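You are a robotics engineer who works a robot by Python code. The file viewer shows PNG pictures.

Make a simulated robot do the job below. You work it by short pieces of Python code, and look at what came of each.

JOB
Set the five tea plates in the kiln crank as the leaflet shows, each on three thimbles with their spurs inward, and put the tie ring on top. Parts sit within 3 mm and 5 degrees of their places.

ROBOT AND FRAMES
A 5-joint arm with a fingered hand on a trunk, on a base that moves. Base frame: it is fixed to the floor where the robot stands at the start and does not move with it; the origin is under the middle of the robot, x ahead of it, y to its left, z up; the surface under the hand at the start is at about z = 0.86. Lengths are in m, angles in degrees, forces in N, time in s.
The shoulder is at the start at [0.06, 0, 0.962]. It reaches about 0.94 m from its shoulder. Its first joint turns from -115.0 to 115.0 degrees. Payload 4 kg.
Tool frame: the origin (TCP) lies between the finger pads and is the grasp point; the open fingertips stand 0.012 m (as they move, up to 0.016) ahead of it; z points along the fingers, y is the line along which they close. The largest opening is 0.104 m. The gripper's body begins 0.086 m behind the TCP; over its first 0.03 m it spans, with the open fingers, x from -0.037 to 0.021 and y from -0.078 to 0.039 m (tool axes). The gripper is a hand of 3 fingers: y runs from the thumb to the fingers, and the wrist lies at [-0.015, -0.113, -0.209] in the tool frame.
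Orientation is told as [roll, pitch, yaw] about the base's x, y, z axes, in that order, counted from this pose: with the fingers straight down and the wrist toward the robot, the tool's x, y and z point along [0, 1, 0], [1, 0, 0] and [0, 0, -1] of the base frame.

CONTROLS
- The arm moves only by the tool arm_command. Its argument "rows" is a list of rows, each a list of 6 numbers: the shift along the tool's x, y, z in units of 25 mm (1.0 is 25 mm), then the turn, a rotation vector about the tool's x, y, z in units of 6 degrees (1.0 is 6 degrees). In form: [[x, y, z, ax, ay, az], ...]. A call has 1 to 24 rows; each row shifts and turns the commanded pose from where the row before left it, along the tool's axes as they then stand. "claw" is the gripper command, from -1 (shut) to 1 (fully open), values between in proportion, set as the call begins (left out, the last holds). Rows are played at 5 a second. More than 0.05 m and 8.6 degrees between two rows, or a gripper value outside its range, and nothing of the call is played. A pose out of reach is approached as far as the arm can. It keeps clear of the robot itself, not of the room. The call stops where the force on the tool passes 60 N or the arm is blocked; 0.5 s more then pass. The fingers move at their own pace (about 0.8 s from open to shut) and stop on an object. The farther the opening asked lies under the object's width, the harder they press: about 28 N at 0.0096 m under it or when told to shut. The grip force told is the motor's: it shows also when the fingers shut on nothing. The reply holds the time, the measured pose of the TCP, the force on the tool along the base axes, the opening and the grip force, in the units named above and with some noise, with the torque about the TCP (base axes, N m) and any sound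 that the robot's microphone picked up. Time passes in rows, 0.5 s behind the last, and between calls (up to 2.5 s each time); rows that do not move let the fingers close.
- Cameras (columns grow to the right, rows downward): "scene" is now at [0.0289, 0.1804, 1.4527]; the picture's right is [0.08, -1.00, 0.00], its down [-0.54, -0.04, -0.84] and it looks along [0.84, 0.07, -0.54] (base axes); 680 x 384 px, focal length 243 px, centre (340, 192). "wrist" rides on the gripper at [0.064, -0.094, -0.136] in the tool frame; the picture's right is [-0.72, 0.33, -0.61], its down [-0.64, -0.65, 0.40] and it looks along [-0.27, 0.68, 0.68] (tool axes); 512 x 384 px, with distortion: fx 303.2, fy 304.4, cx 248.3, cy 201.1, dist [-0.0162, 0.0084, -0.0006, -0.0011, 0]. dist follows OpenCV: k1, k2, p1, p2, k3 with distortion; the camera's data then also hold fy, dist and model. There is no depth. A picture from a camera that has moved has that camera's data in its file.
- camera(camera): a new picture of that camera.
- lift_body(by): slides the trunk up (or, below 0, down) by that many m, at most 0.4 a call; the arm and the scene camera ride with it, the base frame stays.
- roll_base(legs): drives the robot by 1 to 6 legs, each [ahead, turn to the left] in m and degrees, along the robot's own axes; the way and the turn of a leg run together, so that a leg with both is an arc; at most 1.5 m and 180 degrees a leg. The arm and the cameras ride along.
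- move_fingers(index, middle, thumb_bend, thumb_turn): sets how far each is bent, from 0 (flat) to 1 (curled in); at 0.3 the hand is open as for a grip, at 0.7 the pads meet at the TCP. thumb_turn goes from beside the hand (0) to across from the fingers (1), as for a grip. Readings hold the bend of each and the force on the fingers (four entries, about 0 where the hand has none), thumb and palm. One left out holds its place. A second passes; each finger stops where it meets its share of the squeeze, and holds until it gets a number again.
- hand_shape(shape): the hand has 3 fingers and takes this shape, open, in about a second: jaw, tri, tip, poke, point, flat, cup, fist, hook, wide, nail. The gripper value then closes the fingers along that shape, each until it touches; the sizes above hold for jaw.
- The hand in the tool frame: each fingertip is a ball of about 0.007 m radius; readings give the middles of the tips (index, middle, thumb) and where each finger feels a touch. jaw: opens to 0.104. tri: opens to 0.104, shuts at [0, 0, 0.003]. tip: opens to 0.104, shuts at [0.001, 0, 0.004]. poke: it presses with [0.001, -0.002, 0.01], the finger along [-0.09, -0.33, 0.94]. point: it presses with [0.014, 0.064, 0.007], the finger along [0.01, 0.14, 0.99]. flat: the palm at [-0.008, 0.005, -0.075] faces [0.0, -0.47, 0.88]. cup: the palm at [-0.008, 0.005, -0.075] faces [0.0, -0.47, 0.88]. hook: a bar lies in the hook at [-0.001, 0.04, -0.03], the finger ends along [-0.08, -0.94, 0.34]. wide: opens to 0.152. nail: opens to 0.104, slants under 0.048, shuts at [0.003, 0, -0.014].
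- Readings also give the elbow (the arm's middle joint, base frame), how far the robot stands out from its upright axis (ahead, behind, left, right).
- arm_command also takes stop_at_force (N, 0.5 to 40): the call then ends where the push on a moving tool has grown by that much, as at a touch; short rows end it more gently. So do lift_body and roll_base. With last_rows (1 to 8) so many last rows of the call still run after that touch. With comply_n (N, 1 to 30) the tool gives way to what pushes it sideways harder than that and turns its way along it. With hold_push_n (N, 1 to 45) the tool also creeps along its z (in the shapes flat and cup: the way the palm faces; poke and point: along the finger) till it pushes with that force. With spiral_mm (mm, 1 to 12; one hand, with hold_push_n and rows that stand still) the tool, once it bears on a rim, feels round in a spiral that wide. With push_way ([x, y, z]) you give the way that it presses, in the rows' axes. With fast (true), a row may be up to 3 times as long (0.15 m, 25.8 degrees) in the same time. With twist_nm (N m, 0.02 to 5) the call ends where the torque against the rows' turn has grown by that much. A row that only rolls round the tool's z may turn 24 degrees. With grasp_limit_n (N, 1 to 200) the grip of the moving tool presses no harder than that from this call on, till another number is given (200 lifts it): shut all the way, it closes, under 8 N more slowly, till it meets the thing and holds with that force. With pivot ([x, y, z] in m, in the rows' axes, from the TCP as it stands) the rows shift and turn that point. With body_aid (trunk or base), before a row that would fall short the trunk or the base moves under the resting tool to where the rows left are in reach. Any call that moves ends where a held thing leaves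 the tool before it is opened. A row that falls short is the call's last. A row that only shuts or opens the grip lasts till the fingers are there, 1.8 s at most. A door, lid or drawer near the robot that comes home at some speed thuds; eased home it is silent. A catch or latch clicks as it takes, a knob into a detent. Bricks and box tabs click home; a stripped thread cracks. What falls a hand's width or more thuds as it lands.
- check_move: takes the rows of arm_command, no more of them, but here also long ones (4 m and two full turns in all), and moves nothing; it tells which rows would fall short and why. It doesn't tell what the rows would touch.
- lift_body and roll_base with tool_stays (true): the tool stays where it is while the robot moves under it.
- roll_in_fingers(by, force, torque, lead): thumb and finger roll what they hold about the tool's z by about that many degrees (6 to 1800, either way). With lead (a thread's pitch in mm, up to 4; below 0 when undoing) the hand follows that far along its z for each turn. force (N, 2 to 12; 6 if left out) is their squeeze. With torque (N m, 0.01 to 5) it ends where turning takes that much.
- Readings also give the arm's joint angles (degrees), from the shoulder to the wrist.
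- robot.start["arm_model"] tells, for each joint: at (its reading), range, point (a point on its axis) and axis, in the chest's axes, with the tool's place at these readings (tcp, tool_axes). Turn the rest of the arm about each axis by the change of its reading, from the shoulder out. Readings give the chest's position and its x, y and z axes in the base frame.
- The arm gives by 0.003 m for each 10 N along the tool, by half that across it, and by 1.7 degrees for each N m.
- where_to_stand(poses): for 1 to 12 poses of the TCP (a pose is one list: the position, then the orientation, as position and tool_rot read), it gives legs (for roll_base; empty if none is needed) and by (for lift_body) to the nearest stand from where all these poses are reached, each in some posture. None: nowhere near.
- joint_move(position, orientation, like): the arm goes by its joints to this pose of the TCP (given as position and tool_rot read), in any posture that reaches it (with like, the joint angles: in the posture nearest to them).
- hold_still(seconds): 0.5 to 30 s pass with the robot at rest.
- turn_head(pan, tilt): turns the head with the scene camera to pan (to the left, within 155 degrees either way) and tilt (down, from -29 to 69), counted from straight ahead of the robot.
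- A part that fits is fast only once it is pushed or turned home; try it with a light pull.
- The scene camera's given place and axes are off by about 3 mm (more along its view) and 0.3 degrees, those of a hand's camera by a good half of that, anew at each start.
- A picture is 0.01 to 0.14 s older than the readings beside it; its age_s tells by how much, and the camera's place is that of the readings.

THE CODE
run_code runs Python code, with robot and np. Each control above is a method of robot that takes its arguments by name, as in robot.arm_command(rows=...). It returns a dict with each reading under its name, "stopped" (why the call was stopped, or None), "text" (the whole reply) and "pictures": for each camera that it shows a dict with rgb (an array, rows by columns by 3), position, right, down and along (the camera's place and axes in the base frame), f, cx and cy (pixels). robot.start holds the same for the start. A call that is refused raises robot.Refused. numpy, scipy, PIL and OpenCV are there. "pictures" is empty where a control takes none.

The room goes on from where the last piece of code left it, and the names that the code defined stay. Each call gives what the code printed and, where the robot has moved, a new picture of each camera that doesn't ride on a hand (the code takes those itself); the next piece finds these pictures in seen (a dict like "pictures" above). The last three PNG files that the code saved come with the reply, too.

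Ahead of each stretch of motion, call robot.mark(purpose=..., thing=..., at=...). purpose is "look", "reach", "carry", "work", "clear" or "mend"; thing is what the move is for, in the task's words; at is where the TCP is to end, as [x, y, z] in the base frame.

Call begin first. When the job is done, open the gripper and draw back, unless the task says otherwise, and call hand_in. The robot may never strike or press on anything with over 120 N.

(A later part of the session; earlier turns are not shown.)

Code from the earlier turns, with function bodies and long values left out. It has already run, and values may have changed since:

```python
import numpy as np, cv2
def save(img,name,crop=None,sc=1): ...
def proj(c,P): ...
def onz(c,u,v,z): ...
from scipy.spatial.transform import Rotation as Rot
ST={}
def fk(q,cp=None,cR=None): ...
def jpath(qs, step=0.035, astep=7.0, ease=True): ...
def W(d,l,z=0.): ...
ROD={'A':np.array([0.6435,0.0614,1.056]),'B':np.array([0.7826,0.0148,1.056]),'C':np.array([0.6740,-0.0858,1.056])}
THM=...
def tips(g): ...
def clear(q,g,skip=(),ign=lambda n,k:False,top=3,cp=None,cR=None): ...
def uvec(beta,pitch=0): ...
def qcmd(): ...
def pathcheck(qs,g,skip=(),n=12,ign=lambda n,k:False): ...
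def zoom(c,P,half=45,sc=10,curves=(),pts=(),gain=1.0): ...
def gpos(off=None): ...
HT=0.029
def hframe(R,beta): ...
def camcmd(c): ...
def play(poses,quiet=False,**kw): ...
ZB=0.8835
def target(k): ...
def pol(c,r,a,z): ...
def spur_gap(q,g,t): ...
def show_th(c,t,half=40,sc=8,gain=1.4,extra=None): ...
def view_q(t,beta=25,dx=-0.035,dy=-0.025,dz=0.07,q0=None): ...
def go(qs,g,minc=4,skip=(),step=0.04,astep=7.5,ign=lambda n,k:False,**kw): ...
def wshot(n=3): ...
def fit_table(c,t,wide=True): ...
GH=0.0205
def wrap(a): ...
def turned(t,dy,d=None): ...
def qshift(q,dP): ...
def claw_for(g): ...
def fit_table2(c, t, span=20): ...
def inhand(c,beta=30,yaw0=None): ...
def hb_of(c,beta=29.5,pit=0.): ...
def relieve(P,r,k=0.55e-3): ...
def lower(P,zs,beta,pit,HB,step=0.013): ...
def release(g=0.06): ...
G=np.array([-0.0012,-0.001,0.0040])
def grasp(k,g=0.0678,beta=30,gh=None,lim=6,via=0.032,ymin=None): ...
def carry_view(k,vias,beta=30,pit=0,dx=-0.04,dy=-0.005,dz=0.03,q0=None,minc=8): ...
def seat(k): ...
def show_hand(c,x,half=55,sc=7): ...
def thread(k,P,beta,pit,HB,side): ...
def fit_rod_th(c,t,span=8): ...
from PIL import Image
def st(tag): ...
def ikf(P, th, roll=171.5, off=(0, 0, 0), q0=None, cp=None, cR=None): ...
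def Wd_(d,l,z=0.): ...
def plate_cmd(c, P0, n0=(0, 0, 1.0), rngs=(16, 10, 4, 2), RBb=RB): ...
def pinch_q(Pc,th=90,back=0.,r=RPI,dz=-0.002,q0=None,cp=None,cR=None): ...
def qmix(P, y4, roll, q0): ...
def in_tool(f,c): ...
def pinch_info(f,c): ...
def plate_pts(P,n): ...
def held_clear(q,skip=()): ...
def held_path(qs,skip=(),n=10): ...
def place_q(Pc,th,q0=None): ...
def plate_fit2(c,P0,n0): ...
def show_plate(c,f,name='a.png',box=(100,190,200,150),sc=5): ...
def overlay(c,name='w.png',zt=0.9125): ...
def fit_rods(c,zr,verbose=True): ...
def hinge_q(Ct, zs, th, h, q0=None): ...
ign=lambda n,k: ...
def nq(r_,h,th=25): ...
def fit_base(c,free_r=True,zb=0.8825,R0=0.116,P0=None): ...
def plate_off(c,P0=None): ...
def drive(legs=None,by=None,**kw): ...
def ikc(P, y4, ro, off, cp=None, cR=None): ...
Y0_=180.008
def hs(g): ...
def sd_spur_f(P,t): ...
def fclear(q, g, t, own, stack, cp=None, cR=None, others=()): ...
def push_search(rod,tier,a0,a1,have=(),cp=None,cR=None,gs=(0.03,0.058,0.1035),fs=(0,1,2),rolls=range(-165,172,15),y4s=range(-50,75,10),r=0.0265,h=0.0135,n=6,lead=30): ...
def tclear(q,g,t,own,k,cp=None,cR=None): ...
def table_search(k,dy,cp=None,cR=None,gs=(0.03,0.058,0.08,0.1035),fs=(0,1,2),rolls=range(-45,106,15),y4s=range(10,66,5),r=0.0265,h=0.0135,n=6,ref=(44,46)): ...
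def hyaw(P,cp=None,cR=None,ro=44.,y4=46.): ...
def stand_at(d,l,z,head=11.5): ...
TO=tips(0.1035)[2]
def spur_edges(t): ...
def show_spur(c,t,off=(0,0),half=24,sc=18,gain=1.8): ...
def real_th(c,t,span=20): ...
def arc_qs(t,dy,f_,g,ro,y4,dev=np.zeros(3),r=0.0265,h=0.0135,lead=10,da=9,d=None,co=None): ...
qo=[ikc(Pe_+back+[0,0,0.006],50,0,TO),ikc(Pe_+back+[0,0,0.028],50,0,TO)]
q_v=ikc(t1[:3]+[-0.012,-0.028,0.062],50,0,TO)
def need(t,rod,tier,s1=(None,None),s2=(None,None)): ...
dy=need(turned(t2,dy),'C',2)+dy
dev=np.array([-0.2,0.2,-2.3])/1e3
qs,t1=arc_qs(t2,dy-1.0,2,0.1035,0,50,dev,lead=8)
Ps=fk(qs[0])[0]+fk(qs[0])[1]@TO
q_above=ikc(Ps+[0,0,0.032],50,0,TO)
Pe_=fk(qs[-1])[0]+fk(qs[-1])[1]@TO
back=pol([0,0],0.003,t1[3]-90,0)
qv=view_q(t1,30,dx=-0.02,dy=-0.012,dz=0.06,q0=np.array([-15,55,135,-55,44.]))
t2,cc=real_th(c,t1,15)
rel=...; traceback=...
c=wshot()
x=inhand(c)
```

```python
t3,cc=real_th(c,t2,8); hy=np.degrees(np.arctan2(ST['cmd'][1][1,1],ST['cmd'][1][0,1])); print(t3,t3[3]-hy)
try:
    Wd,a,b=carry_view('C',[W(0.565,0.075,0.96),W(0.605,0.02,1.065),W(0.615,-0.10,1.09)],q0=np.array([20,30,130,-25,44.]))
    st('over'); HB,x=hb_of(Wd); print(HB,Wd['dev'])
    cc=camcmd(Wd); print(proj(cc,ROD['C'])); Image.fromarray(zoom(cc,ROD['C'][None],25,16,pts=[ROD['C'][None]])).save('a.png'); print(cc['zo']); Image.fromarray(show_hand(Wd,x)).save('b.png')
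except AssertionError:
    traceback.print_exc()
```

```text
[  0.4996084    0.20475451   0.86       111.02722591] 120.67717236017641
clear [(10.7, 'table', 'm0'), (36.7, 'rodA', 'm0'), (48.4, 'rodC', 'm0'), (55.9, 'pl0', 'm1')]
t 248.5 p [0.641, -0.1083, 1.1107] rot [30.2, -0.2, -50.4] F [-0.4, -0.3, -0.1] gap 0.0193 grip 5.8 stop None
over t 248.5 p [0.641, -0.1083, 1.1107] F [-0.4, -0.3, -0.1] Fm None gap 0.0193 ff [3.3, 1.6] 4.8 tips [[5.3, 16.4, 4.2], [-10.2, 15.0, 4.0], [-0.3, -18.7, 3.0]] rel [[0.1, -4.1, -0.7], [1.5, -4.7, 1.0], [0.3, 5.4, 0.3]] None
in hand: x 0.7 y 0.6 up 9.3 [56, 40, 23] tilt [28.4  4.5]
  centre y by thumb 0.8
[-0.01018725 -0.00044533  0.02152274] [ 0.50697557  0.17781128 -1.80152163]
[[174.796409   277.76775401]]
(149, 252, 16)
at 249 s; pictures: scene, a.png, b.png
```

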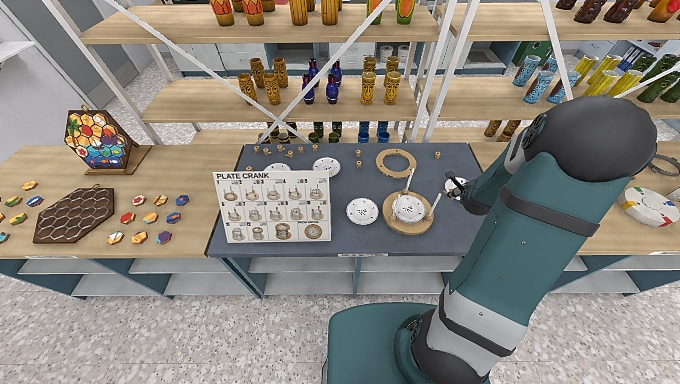

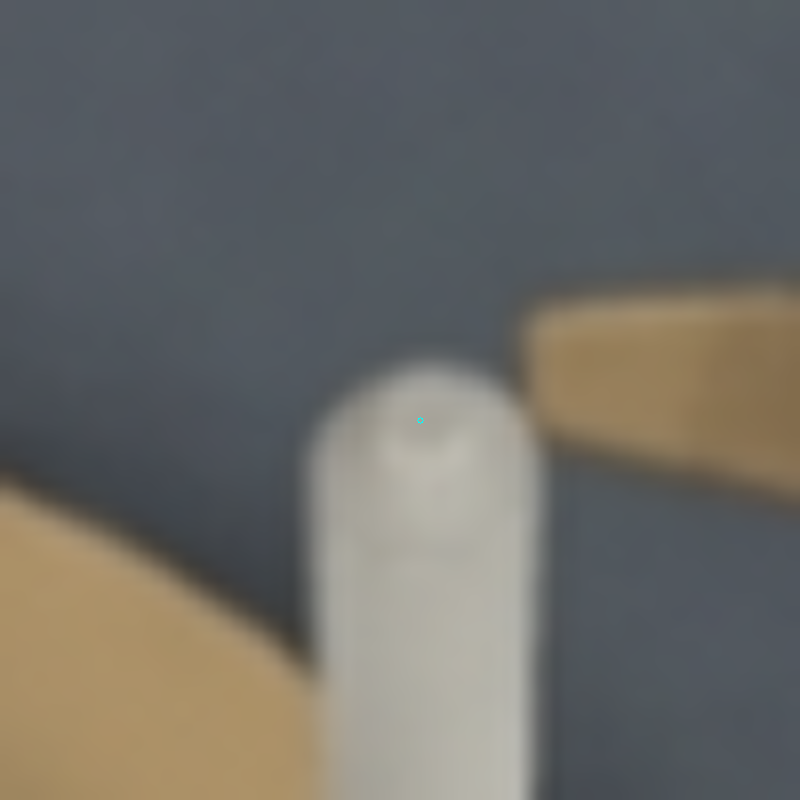

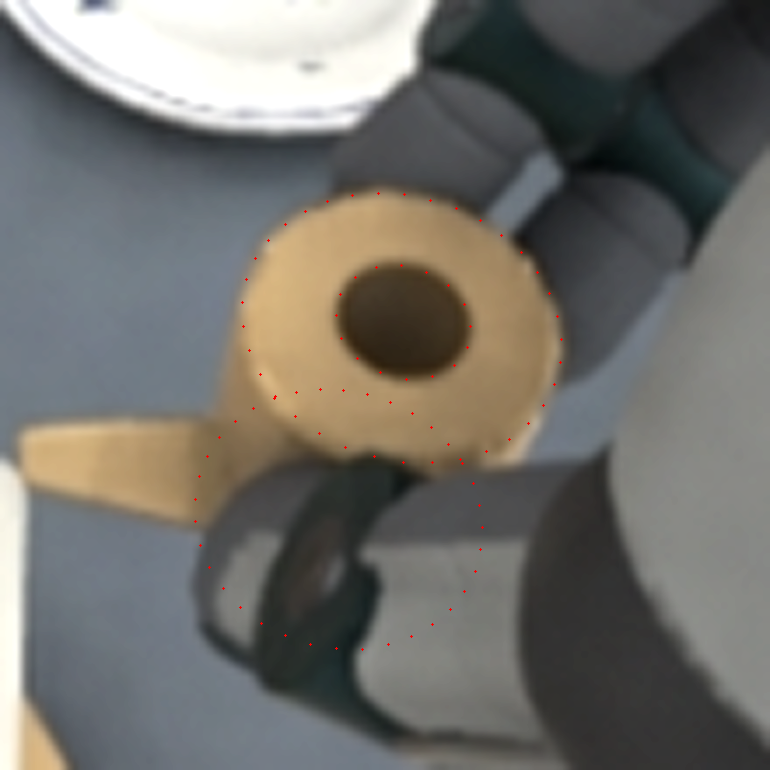

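```python
def rodP(Wd,u,v,a,bx=-0.0012,br=-0.0012):
    P=onz(camcmd(Wd),u,v,1.056); rad=(P-ST['cp'])*[1,1,0]; rad/=np.linalg.norm(rad); return P+bx*a+br*rad
BETA,PIT=28.8,0.8; HB=x[:3]+HT*uvec(BETA,PIT)
P=rodP(Wd,174.9,278.25,a); print(P,P-ROD['C'])
r=thread('C',P,BETA,PIT,HB,-0.02*a); st('threaded'); print(gpos(HB))
```

```text
[ 0.66974724 -0.08339285  1.056     ] [-0.00245276 -0.00059285  0.        ]
t 252.4 p [0.6699, -0.0848, 1.0455] rot [29.0, -0.8, -45.7] F [1.2, 0.0, 0.2] gap 0.0189 grip 5.4 stop stopped in row 10: the force on the tool changed by as much as was asked; the commanded pose now lies on the row's line, as far along as the tool got
[2.78, 0.73, 1.13] [[0.0062, 0.0167, 0.0039], [-0.0102, 0.015, 0.004], [0.0016, -0.0196, 0.0031]]
threaded t 252.4 p [0.6699, -0.0848, 1.0455] F [1.2, 0.0, 0.2] Fm [2.78, 0.73, 1.13] gap 0.0189 ff [4.0, 1.5] 4.6 tips [[6.2, 16.7, 3.9], [-10.2, 15.0, 4.0], [1.6, -19.6, 3.1]] rel [[-1.0, -4.3, -1.1], [2.2, -4.8, 0.4], [0.3, 6.9, -0.5]] stopped in row 10: the force on the tool changed by as much as was asked; the commanded pose now lies on the row's line, as far along as the tool got
[ 0.66974724 -0.08339285  1.023     ]
at 252 s; pictures: scene
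```

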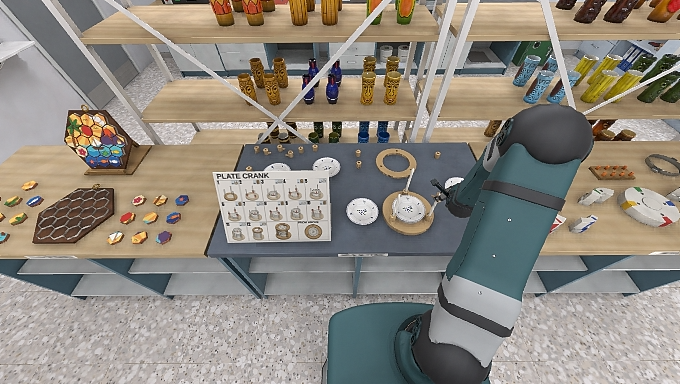

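```python
P=relieve(P,r); print(P-ROD['C'],seat('C'))
r=lower(P,seat('C'),BETA,PIT,HB); st('seated')
c=wshot(4); print(c['dev']); cc=dict(c); cc.update(camcmd(c)); t0_=np.r_[P[:2],gpos(HB)[2],73.]
t3,n=fit_rod_th(cc,t0_); print(t3,n,target('C')); Image.fromarray(show_th(cc,t3,50)).save('a.png'); save(c['rgb'],'w.png',sc=2)
```

```text
[-0.00079319 -0.00015707  0.        ] 0.9125
t 254.5 p [0.6714, -0.0826, 0.9399] rot [29.0, -0.8, -45.5] F [-1.0, -0.6, -1.0] gap 0.0197 grip 6.0 stop None
t 255.8 p [0.6726, -0.0842, 0.9367] rot [29.0, -0.8, -45.8] F [0.4, 0.7, 0.6] gap 0.0212 grip 6.0 stop stopped in row 4: the force on the tool changed by as much as was asked; the commanded pose now lies on the row's line, as far along as the tool got
bottom at [ 0.6714 -0.083   0.9129] [ 0.6736 -0.0825  0.9129]
seated t 255.8 p [0.6726, -0.0842, 0.9367] F [0.4, 0.7, 0.6] Fm None gap 0.0212 ff [4.2, 1.8] 5.4 tips [[6.5, 15.7, 4.4], [-11.2, 14.5, 4.1], [1.5, -18.9, 3.3]] rel [[-2.4, -3.1, -1.1], [1.6, -5.3, 0.9], [-1.5, 5.8, -0.1]] stopped in row 4: the force on the tool changed by as much as was asked; the commanded pose now lies on the row's line, as far along as the tool got
[ 1.08434461  0.47895279 -0.42164007]
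[ 0.67189844 -0.08317197  0.91292285 75.11021882] 11 71.91973344166855
at 256 s; pictures: scene, a.png, w.png
```

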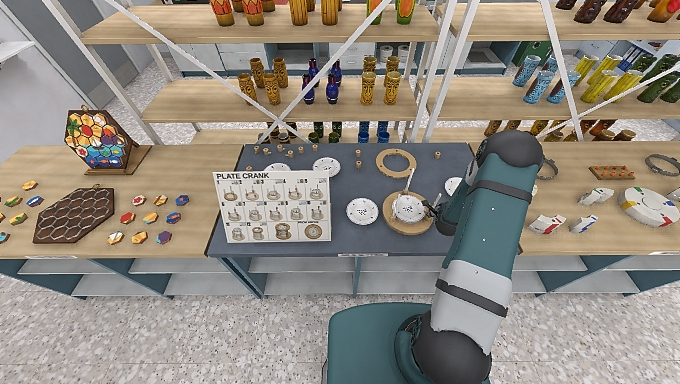

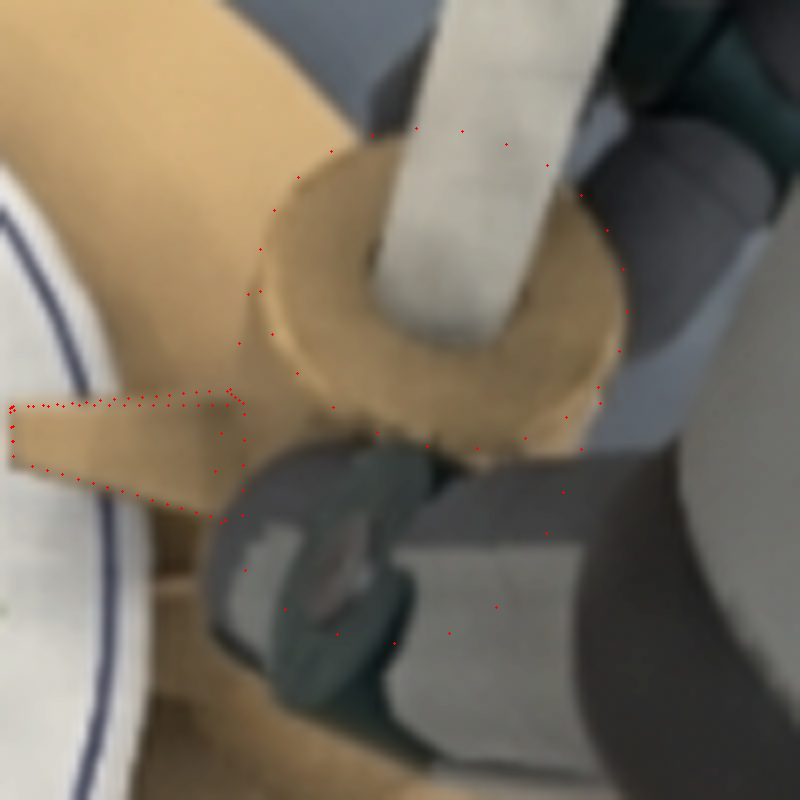

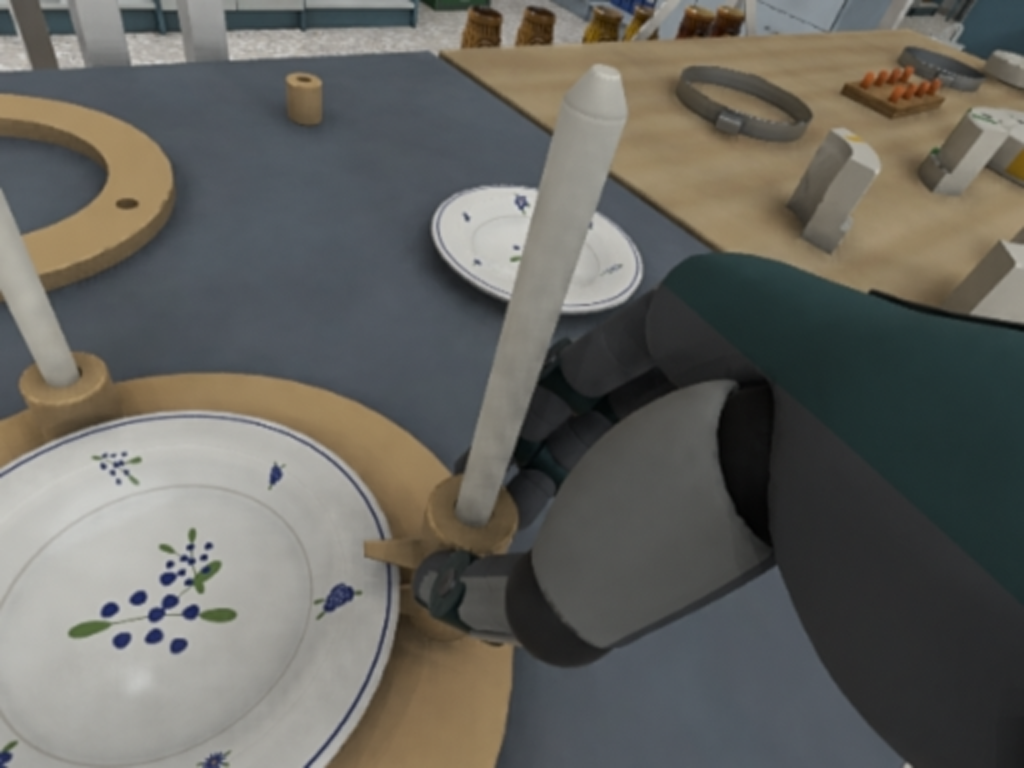

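```python
def lean(q): return Y0_-q[1]-q[2]-q[3]
def twist(dyaw,n=2):
    q0=qcmd(); Pg=gpos(HB-0.0185*uvec(BETA,PIT)); offg=HB-0.0185*uvec(BETA,PIT); R0_=ST['cmd'][1]
    def yw(q): return np.degrees(Rot.from_matrix(fk(q)[1]@R0_.T).as_rotvec()[2])
    k=yw(ikc(Pg,lean(q0),q0[4]+1,offg)); dr_=dyaw/k; print('roll change',dr_)
    return play([fk(ikc(Pg,lean(q0),q0[4]+dr_*s,offg)) for s in np.linspace(0,1,n+1)[1:]],quiet=True)
robot.mark(purpose='work',thing='thimble',at=list(map(float,ST['p'])))
r=twist(-3.0); st('twisted')
c=wshot(4); cc=dict(c); cc.update(camcmd(c)); t4,n=fit_rod_th(cc,t3); print(t4,n); Image.fromarray(show_th(cc,t4,50)).save('a.png')
```

```text
roll change 4.132278029088821
twisted t 256.5 p [0.6729, -0.0842, 0.9369] F [0.2, -1.0, -0.5] Fm None gap 0.0212 ff [4.1, 2.6] 5.2 tips [[6.5, 15.7, 4.4], [-11.2, 14.5, 4.1], [0.5, -18.6, 2.5]] rel [[-2.4, -3.9, -1.7], [1.9, -4.5, 0.9], [-0.2, 5.0, -0.2]] None
[ 0.6720001  -0.08359965  0.91292285 73.81247539] 8
at 256 s; pictures: scene, a.png
```

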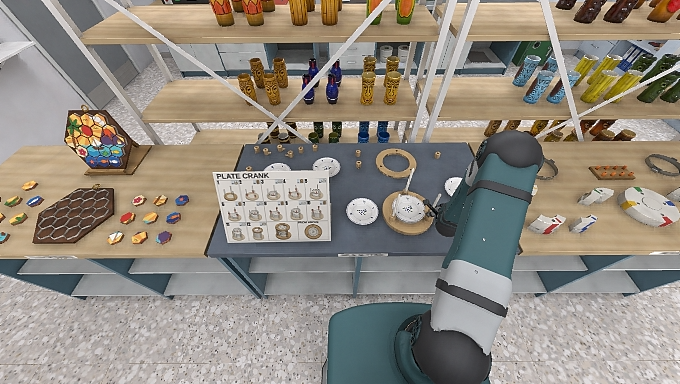

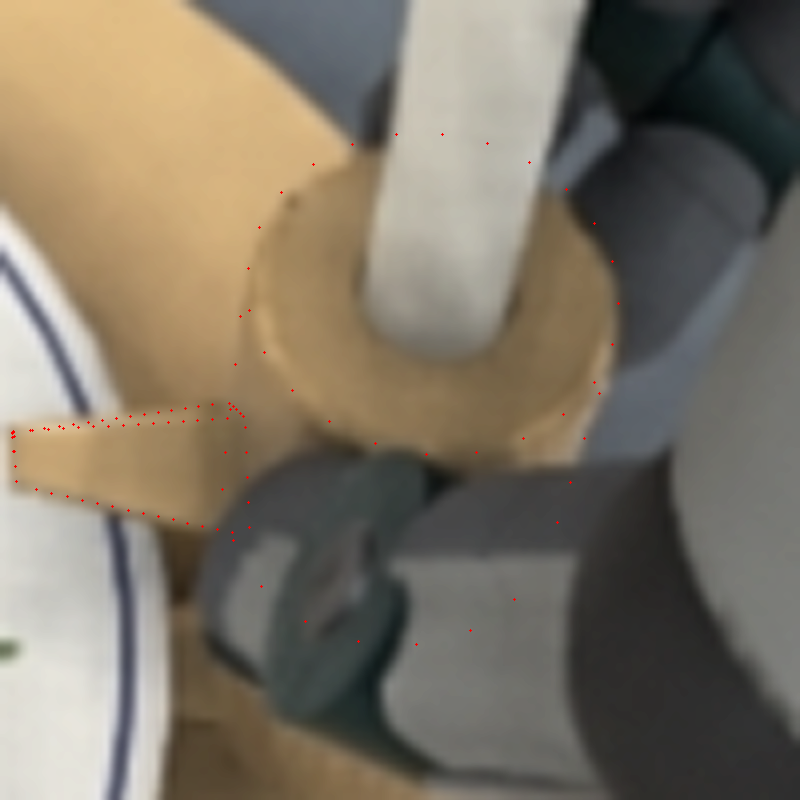

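```python
THM[0]=np.r_[ROD['C'][:2],0.9125,73.0]
robot.mark(purpose='clear',thing='thimble',at=list(map(float,ST['p']+[-0.02,-0.03,0.07])))
r=release(0.06)
q0=qcmd(); a_,b_=hframe(ST['cmd'][1],32)
qs=[qshift(q0,-0.003*a_+[0,0,0.012]),qshift(q0,-0.03*a_-0.005*b_+[0,0,0.045])]
r=go(qs,0.06,minc=2,step=0.025)
c=wshot(4); cc=dict(c); cc.update(camcmd(c)); print(c['dev']); t4,n=fit_rod_th(cc,THM[0]); print(t4,n); Image.fromarray(show_th(cc,t4,50)).save('a.png'); save(c['rgb'],'w.png',sc=2)
near=stand_at(0.29,-0.025,1.30)
print(need(THM[2],'B',2,near,near),need(THM[3],'A',2,near))
o2=table_search(2,26,*near); oB=push_search('B',2,166,192,('C',),*near,rolls=range(-30,120,15)); t_=THM.pop(2); o3=table_search(3,-48,*near); THM[2]=t_
```

```text
t 258.0 p [0.673, -0.084, 0.9369] rot [31.5, 0.7, -48.5] F [-0.1, -0.2, 0.4] gap 0.0574 grip 0.0 stop None
clear [(16.1, 'th0', 't0'), (20.9, 'th4', 'm0'), (22.6, 'rodC', 'palm'), (24.3, 'sp0', 't0')]
t 259.3 p [0.6464, -0.1015, 0.9818] rot [31.6, 0.5, -51.1] F [0.2, 0.0, -0.1] gap 0.0574 grip 0.1 stop None
[ 0.5600216  -1.16773028 -1.03947877]
[ 0.67233265 -0.08224469  0.9125     72.01494022] 37
26.032779514831702 -47.57005194994815
2 26 195 found
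   (11.2, 0.058, 't', 0, 45, ('spur', 't1'))
   (10.9, 0.058, 't', 0, 50, ('spur', 't1'))
   (13.0, 0.058, 't', -15, 45, ('spur', 't1'))
   (10.9, 0.08, 't', 0, 55, ('th3', 'm0'))
   (12.7, 0.058, 't', -15, 50, ('spur', 't1'))
   (11.1, 0.08, 't', 0, 60, ('spur', 't1'))
B 2 166 192 34 found
   (np.float64(8.3), 0.1035, 't', -30, 40, ('rodB', 'palm'))
   (np.float64(7.3), 0.058, 't', -30, 40, ('rodB', 'palm'))
   (np.float64(5.8), 0.1035, 't', -30, 50, ('rodA', 'wrist'))
   (np.float64(5.7), 0.1035, 'm', -30, 20, ('thB', 'm1'))
   (np.float64(5.6), 0.058, 't', 45, 30, ('spur', 't1'))
   (np.float64(5.4), 0.1035, 'm', -30, 30, ('rodA', 'palm'))
3 -48 55 found
   (9.3, 0.058, 'm', 15, 40, ('spur', 'm1'))
   (9.4, 0.058, 'm', 15, 35, ('spur', 'm1'))
   (9.2, 0.08, 'm', 0, 35, ('own', 'i1'))
   (9.4, 0.08, 'm', 0, 30, ('own', 'i0'))
   (7.8, 0.08, 'm', 15, 40, ('spur', 'm1'))
   (7.9, 0.08, 'm', 15, 35, ('spur', 'm1'))
at 259 s; pictures: scene, a.png, w.png
```

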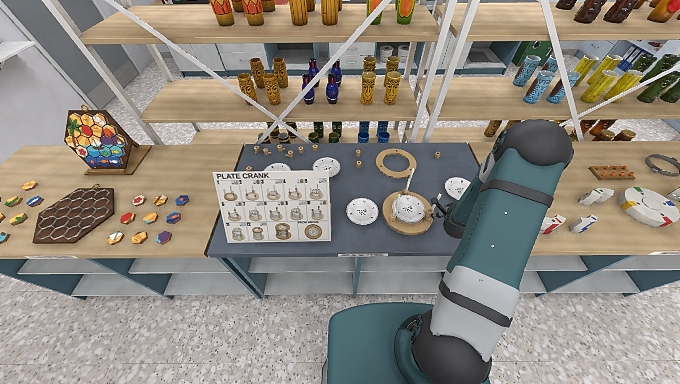

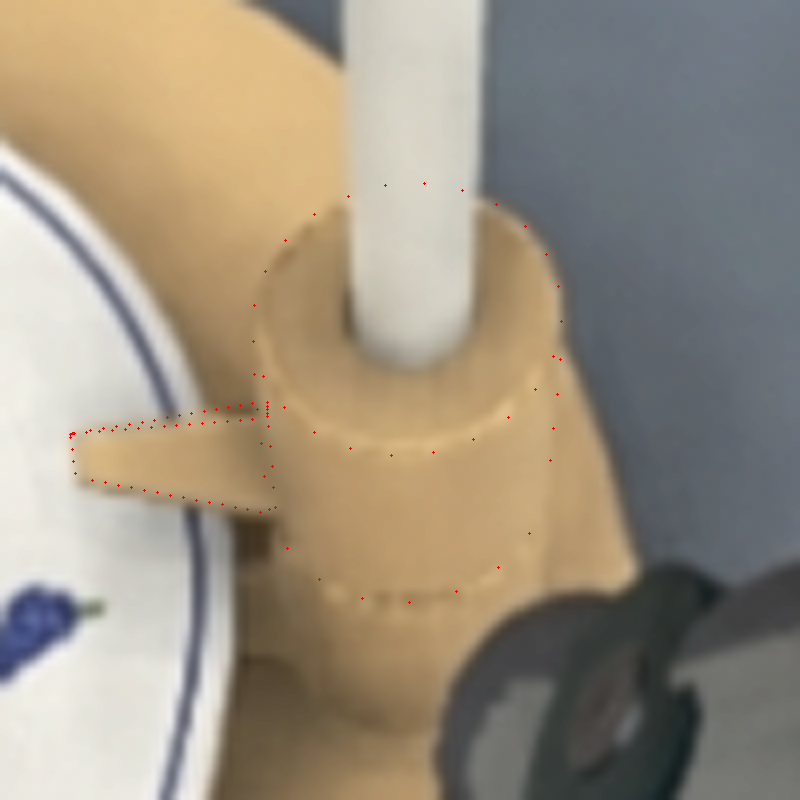

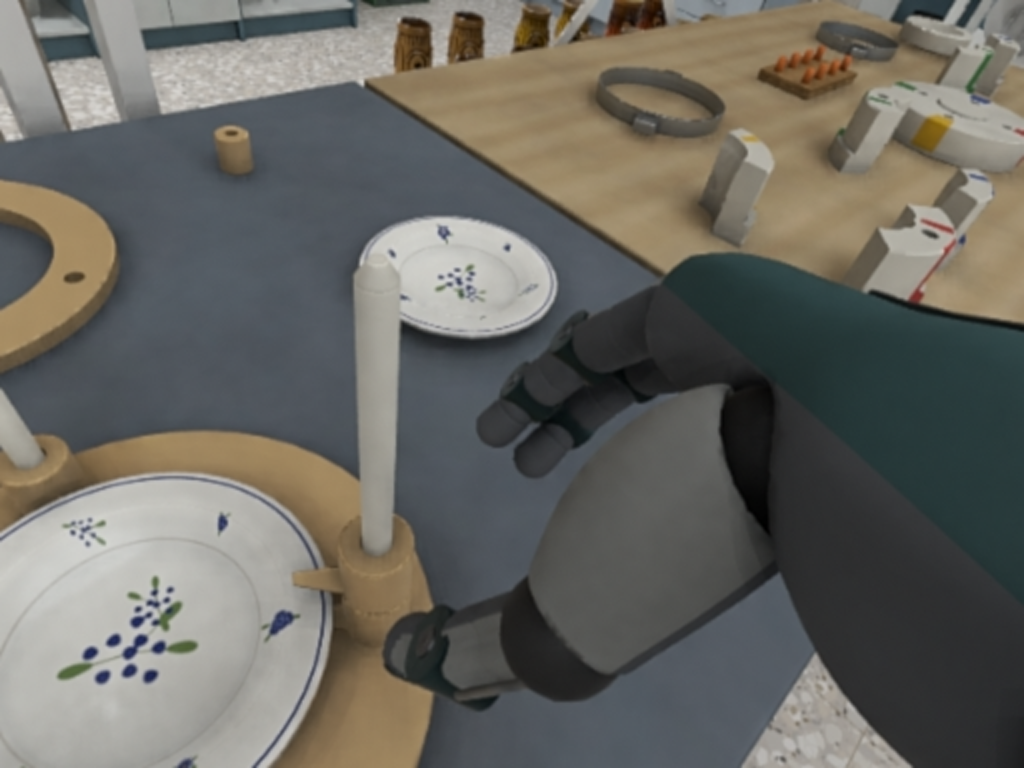

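```python
THM[0][3]=72.0
t=THM[2]; TO=tips(0.058)[2]
q_v=ikc(t[:3]+[-0.035,-0.040,0.07],47,0,TO,*near)
qa=ikc(W(0.60,-0.22,1.07),46,42,G); qb=ikc(W(0.66,-0.12,1.105),46,32,G); qc=ikc(W(0.74,0.0,1.07),47,12,G)
print(q_v,fk(q_v)[0],pathcheck([qcmd(),qa,qb,qc,q_v],0.058))
print([clear(q_v,0.058,cp=ST['cp']+s*ST['cR'][:,0],cR=ST['cR'],top=1) for s in (0,0.05,0.1,0.15)])
robot.mark(purpose='reach',thing='thimble',at=list(map(float,t[:3]+[0,0,GH])))
r=go([qa,qb,qc,q_v],0.058,minc=12)
r=drive([[0.15,0]])
c=wshot(4); print(c['dev']); t2,cc=real_th(c,fit_table(dict(c,position=c['rep']),t,wide=False),12); print(t2,need(t2,'B',2))
Image.fromarray(show_th(cc,t2,45)).save('a.png'); save(c['rgb'],'w.png',sc=2)
```

```text
[ -3.675871    64.5528561   84.97777725 -16.52263335   0.        ] [0.796942   0.19783331 0.93971193] [(16.8, 'rodC', 'm0'), (41.2, 'th0', 'i0'), (42.5, 'rodA', 't0'), (51.6, 'sp0', 'm0')]
[[(48.2, 'rodA', 'wrist')], [(63.6, 'table', 't0')], [(48.4, 'th2', 'i0')], [(50.2, 'th2', 't0')]]
clear [(16.8, 'rodC', 'm0'), (41.2, 'th0', 'i0'), (42.5, 'rodA', 't0'), (51.6, 'sp0', 'm0')]
t 262.8 p [0.8009, 0.1979, 0.9399] rot [-0.2, -10.2, 15.3] F [-0.8, 0.6, 0.9] gap 0.0572 grip 0.1 stop None
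base [0.2296, 0.0209, 11.5] shoulder [ 0.29  -0.024  1.301] dev [ 2.1 -0.1  1.3] None
[ 1.59110421 -1.58675012 -1.20501116]
[   0.94033932    0.25461687    0.86       -173.28771408] 27.153777506085817
at 265 s; pictures: scene, a.png, w.png
```

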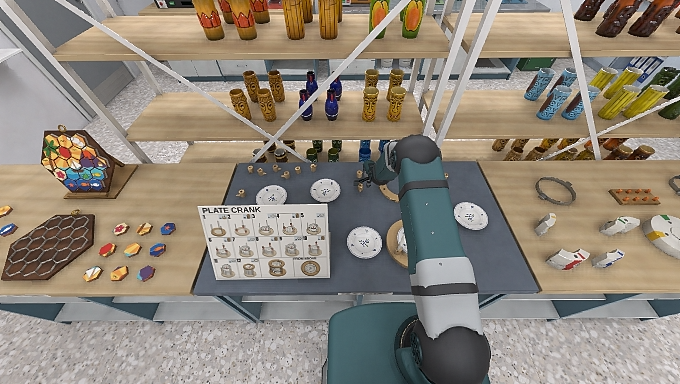

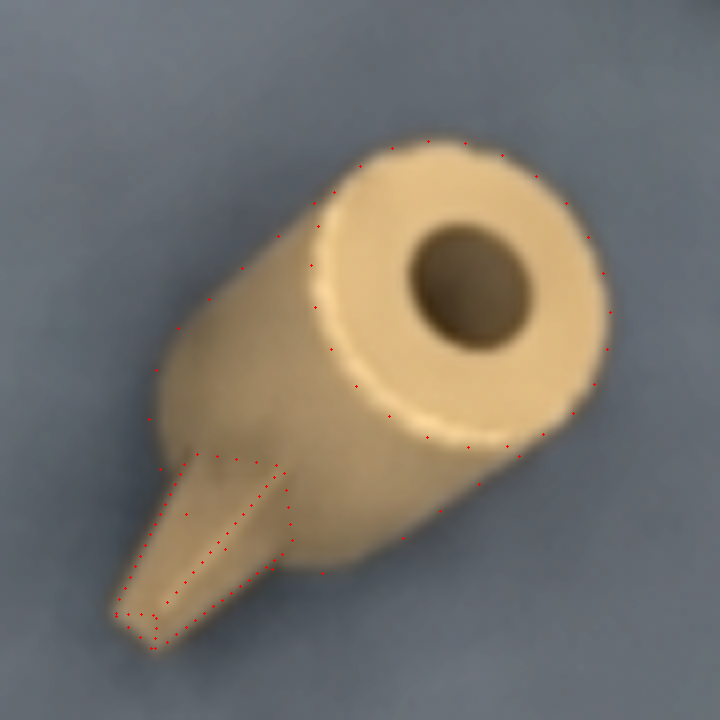

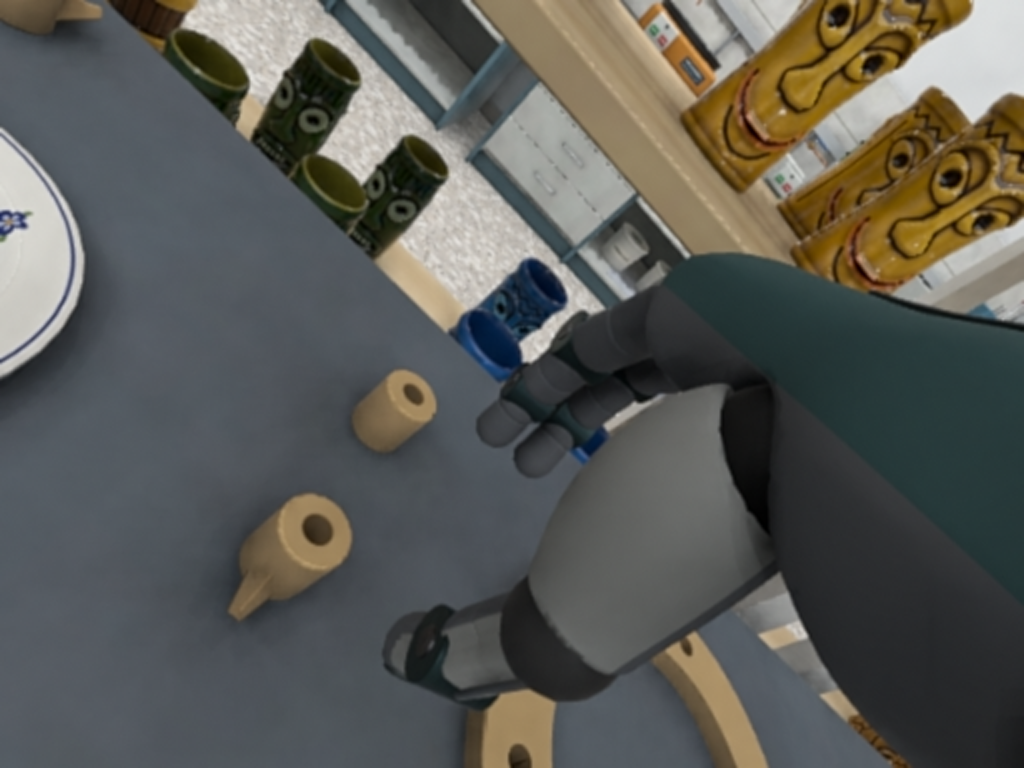

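```python
def turn_on_table(k,dy,f_,g,ro,y4,dev,lead=9,up=0.033,go_=True):
    t=THM[k]; off=tips(g)[f_]; qs,t1=arc_qs(t,dy,f_,g,ro,y4,dev,lead=lead); tp=lambda q:fk(q)[0]+fk(q)[1]@off
    print('arc clear',tclear(qs[0],g,t,f_,k),tclear(qs[-1],g,t1,f_,k)); q_above=ikc(tp(qs[0])+[0,0,up],y4,ro,off); pc=pathcheck([qcmd(),q_above,qs[0]],g); print(pc)
    back=pol([0,0],0.003,t1[3]-np.sign(dy)*90,0); out=[ikc(tp(qs[-1])+back+[0,0,h],y4,ro,off) for h in (0.005,0.018,up)]
    if not go_: return
    assert pc[0][0]>1.5
    robot.mark(purpose='work',thing='thimble',at=list(map(float,fk(qs[-1])[0])))
    r=play(jpath([qcmd(),q_above,qs[0]],step=0.02)+[fk(q) for q in qs[1:]+qs[-1:]+out],claw=claw_for(g),quiet=True); st('turned'); THM[k]=t1; return t1
def to_view(k,dx=-0.02,dy=-0.012,dz=0.06,g=0.0678,minc=5):
    t=THM[k]; q=ikc(t[:3]+[0,0,dz],46,44,G); qv=view_q(t,30,dx,dy,dz,q0=q if q is not None else ST['q'])
    robot.mark(purpose='reach',thing='thimble',at=list(map(float,t[:3]+[0,0,GH])))
    go([qv],max(g,ST['r']['finger_gap']),minc=minc,claw=claw_for(g),quiet=True)
    c=wshot(4); t2,cc=real_th(c,t,15); print('dev',c['dev'].round(1),'seen',t2.round(4),'predicted',t.round(4)); THM[k]=t2
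    Image.fromarray(show_th(cc,t2,45)).save('a.png'); save(c['rgb'],'w.png',sc=2); return c
THM[2]=t2; dy=need(t2,'B',2)
turn_on_table(2,dy-1.5,2,0.058,0,47,np.array([1.5,-1.0,-1.2])/1e3)
c=to_view(2); print('left to turn',need(THM[2],'B',2))
```

```text
contact offsets 20.6 20.6
arc clear (np.float64(0.017772298152761653), 'spur', 't1') (np.float64(0.015947246363644706), 'spur', 't1')
[(5.0, 'sp2', 't0'), (6.3, 'th2', 't0'), (7.7, 'table', 't0'), (13.8, 'th3', 'm1')]
turned t 268.1 p [0.9509, 0.2587, 0.9163] F [-0.3, -1.0, 0.3] Fm None gap 0.0572 ff [0.0, 0.0] 0.1 tips [[5.5, 36.7, 3.6], [-10.9, 35.7, 3.8], [0.1, -36.6, 3.3]] rel [None, None, None] None
clear [(19.2, 'th2', 't0'), (27.6, 'sp2', 't0'), (30.3, 'th3', 'm0'), (40.0, 'table', 't0')]
dev [ 2.  -1.2 -0.7] seen [   0.9416    0.2484    0.86   -145.9402] predicted [   0.9418    0.2504    0.86   -147.6339]
left to turn -0.7338598484163299
at 270 s; pictures: scene, a.png, w.png
```

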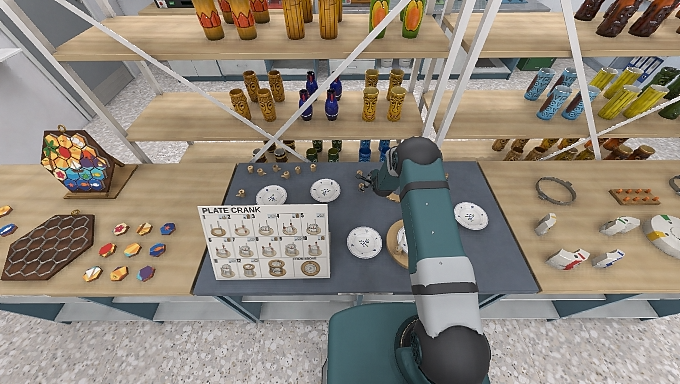

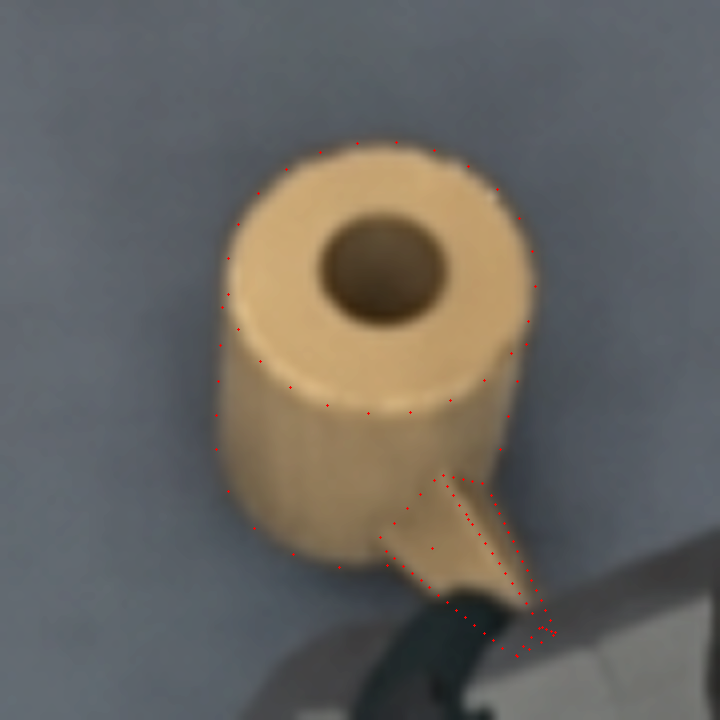

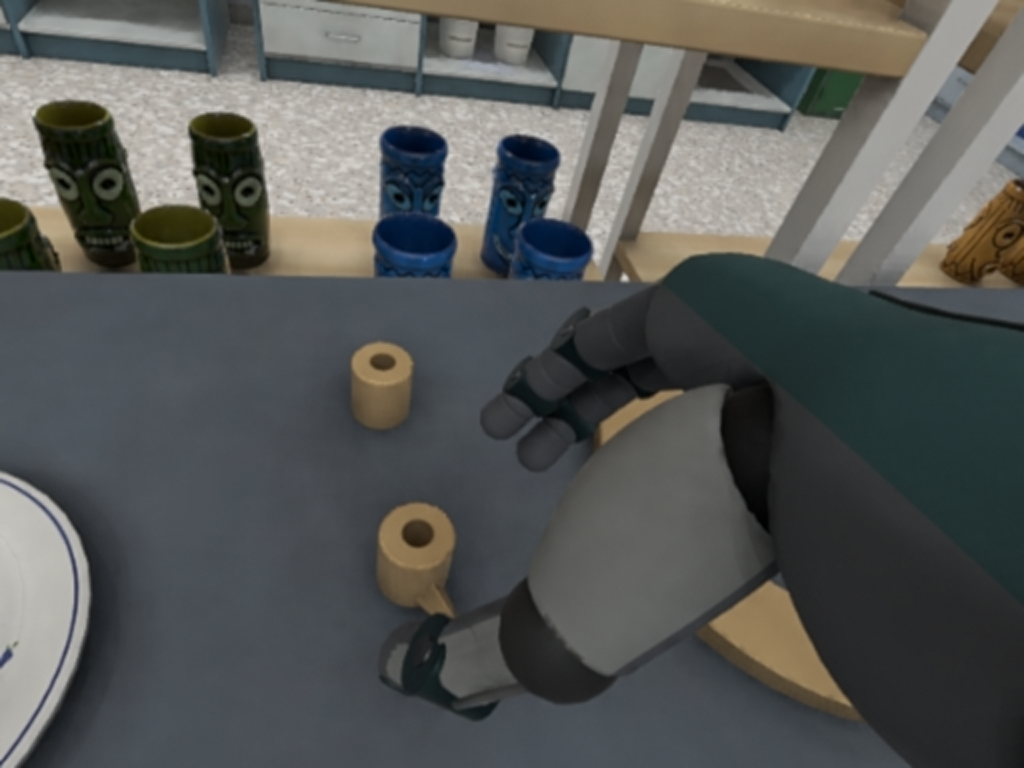

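```python
def show_tip(Wd,k,x):
    cc=camcmd(Wd); uv=proj(cc,ROD[k])[0]; im=zoom(cc,ROD[k][None],25,16,pts=[ROD[k][None]]); print('tip predicted',uv.round(2),cc['zo'],'dev',Wd['dev'].round(1))
    Image.fromarray(np.hstack([im,cv2.resize(show_hand(Wd,x),(800,800))])).save('a.png'); Wd['zo']=cc['zo']
try:
    rel,cg=grasp(2); st('held')
    Wd,a,b=carry_view('B',[W(0.93,0.01,0.985),W(0.84,-0.09,1.075)],q0=np.array([14,30,130,-25,44.]))
    st('over'); HB,x=hb_of(Wd); show_tip(Wd,'B',x)
except AssertionError:
    traceback.print_exc()
```

```text
clear [(8.1, 'table', 'm0'), (18.3, 'th2', 't0'), (23.7, 'sp2', 't0'), (28.1, 'th3', 'i0')]
at grasp [   0.9415    0.2493    0.86   -146.1806] [ 1.3 -2.4 -2.2]
before closing: x 1.1 y -2.1 up 9.1 [50, 40, 40] [30.5  3.6]
t 273.8 p [0.943, 0.2479, 0.8856] rot [30.3, -0.3, -18.5] F [0.1, 0.1, 0.4] gap 0.025 grip 2.8 stop None
t 274.4 p [0.943, 0.2478, 0.8855] rot [30.3, -0.3, -18.5] F [-0.4, 0.6, -0.7] gap 0.0253 grip 3.5 stop None
Traceback (most recent call last):
  File "code157", line 9, in <module>
    traceback.print_exc()
    ^^^^^^^^^
NameError: name 'traceback' is not defined. Did you forget to import 'traceback'?
at 274 s; pictures: scene
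```

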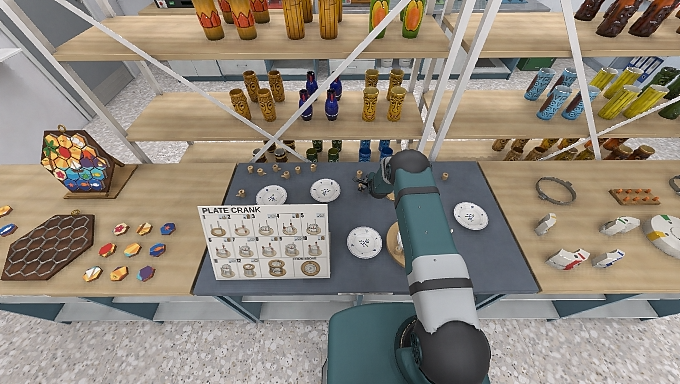

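```python
import traceback
st('now'); c=wshot(); x=inhand(c); t3,cc=real_th(c,THM[2],8); print(t3); Image.fromarray(np.hstack([show_hand(c,x),cv2.resize(show_th(cc,t3,45),(770,770))])).save('a.png')
```

```text
now t 274.4 p [0.943, 0.2478, 0.8855] F [-0.4, 0.6, -0.7] Fm [-0.1, 0.16, 0.58] gap 0.0253 ff [0.1, 2.8] 2.9 tips [[5.9, 22.3, 4.1], [-11.3, 10.8, 4.3], [0.7, -22.9, 3.9]] rel [None, [3.2, -5.0, 0.6], [-0.9, 5.5, -1.4]] None
in hand: x 0.4 y -2.0 up 10.5 [49, 40, 31] tilt [28.8  6.7]
[   0.94048978    0.24975709    0.86       -170.95862582]
at 274 s; pictures: a.png
```

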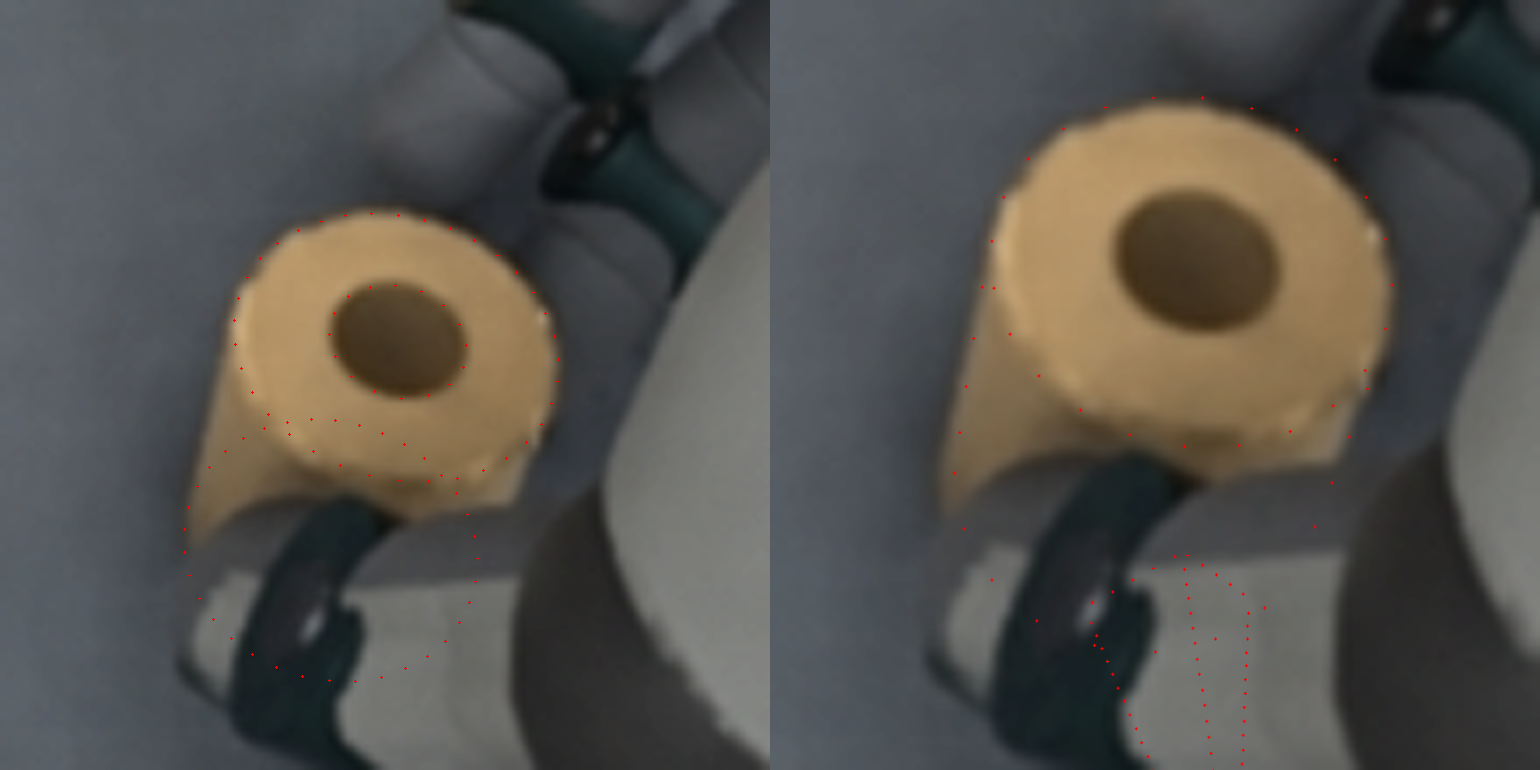

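```python
import inspect
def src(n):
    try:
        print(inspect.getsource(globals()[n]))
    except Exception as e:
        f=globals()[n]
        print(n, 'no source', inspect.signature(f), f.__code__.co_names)
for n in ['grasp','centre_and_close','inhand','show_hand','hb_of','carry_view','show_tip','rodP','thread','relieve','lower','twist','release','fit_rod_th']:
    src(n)
```

```text
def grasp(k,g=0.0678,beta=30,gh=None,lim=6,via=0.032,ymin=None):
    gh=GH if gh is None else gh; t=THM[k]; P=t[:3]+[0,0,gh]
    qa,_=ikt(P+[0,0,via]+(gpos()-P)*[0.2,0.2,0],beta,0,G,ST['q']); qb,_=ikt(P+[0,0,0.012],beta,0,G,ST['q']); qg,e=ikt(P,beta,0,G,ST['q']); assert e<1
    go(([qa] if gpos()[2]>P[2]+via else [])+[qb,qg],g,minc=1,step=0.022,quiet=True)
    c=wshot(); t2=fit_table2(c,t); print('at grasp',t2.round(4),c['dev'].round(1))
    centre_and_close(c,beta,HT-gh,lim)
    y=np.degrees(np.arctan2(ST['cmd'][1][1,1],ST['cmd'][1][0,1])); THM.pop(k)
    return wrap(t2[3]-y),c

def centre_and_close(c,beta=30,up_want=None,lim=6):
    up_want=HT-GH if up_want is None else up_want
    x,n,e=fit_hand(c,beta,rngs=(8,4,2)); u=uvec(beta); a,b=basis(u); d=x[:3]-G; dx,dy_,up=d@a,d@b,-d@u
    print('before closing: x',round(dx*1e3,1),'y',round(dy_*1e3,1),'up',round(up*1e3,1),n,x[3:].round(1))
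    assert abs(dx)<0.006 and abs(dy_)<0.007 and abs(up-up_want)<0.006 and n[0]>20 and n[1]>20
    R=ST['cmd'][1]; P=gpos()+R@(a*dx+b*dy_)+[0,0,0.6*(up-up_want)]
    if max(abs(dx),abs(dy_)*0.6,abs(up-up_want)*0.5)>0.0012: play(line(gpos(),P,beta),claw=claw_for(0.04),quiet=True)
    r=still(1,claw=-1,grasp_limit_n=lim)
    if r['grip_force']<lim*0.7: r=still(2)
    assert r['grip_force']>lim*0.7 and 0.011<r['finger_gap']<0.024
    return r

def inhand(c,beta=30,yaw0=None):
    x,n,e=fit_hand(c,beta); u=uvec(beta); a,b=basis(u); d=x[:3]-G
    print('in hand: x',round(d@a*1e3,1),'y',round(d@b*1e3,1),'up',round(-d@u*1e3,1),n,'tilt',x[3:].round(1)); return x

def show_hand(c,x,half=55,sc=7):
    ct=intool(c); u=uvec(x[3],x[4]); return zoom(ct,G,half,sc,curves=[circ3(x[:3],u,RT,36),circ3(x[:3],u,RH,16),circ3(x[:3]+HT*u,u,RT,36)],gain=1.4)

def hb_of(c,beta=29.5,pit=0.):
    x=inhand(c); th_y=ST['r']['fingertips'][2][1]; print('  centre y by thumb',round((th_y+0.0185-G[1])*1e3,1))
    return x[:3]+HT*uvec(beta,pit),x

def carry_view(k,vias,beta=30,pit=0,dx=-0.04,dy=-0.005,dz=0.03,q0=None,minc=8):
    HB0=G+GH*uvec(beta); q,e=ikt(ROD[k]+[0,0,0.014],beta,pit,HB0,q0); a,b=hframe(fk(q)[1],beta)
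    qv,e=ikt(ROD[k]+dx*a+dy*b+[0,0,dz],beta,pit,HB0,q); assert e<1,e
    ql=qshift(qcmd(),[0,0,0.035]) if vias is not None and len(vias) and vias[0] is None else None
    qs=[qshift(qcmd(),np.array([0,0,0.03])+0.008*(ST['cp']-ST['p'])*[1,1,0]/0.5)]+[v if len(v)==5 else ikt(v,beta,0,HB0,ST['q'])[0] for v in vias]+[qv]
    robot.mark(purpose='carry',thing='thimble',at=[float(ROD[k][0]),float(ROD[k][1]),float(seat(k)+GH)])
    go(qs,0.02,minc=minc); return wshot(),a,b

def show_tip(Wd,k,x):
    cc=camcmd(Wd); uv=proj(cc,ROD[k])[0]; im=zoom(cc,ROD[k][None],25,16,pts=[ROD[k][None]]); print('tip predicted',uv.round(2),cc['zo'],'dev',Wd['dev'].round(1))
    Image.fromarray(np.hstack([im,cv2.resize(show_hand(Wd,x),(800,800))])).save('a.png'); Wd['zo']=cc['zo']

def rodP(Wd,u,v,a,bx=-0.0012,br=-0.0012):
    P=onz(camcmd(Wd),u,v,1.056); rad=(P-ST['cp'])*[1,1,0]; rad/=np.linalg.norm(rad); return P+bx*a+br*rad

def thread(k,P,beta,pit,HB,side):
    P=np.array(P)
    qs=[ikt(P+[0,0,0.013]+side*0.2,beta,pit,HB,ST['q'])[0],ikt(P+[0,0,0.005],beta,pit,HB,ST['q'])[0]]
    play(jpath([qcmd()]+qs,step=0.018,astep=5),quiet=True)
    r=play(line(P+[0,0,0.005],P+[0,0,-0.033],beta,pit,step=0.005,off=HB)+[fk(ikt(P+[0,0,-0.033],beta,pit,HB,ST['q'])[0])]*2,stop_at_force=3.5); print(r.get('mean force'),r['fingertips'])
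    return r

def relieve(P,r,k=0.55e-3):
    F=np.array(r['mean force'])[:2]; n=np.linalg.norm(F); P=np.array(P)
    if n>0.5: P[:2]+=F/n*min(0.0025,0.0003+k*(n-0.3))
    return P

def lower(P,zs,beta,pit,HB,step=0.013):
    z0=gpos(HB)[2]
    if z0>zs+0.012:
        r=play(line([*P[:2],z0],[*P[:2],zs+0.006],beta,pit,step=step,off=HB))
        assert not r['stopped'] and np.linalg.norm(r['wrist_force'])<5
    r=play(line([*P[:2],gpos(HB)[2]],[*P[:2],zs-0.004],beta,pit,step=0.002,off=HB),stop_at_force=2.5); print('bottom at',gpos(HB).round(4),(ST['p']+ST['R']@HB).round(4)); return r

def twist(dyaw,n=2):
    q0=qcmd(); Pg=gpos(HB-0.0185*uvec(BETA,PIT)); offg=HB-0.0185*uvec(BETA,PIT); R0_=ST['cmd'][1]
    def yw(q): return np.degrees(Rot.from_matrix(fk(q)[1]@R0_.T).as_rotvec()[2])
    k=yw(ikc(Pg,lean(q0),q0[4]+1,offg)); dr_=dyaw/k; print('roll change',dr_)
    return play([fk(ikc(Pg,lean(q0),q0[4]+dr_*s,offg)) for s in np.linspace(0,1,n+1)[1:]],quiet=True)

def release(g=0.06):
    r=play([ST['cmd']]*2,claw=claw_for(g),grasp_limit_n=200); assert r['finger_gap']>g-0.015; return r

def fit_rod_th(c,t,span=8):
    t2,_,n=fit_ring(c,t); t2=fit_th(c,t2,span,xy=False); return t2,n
at 274 s; pictures: none, as the robot has not moved
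```

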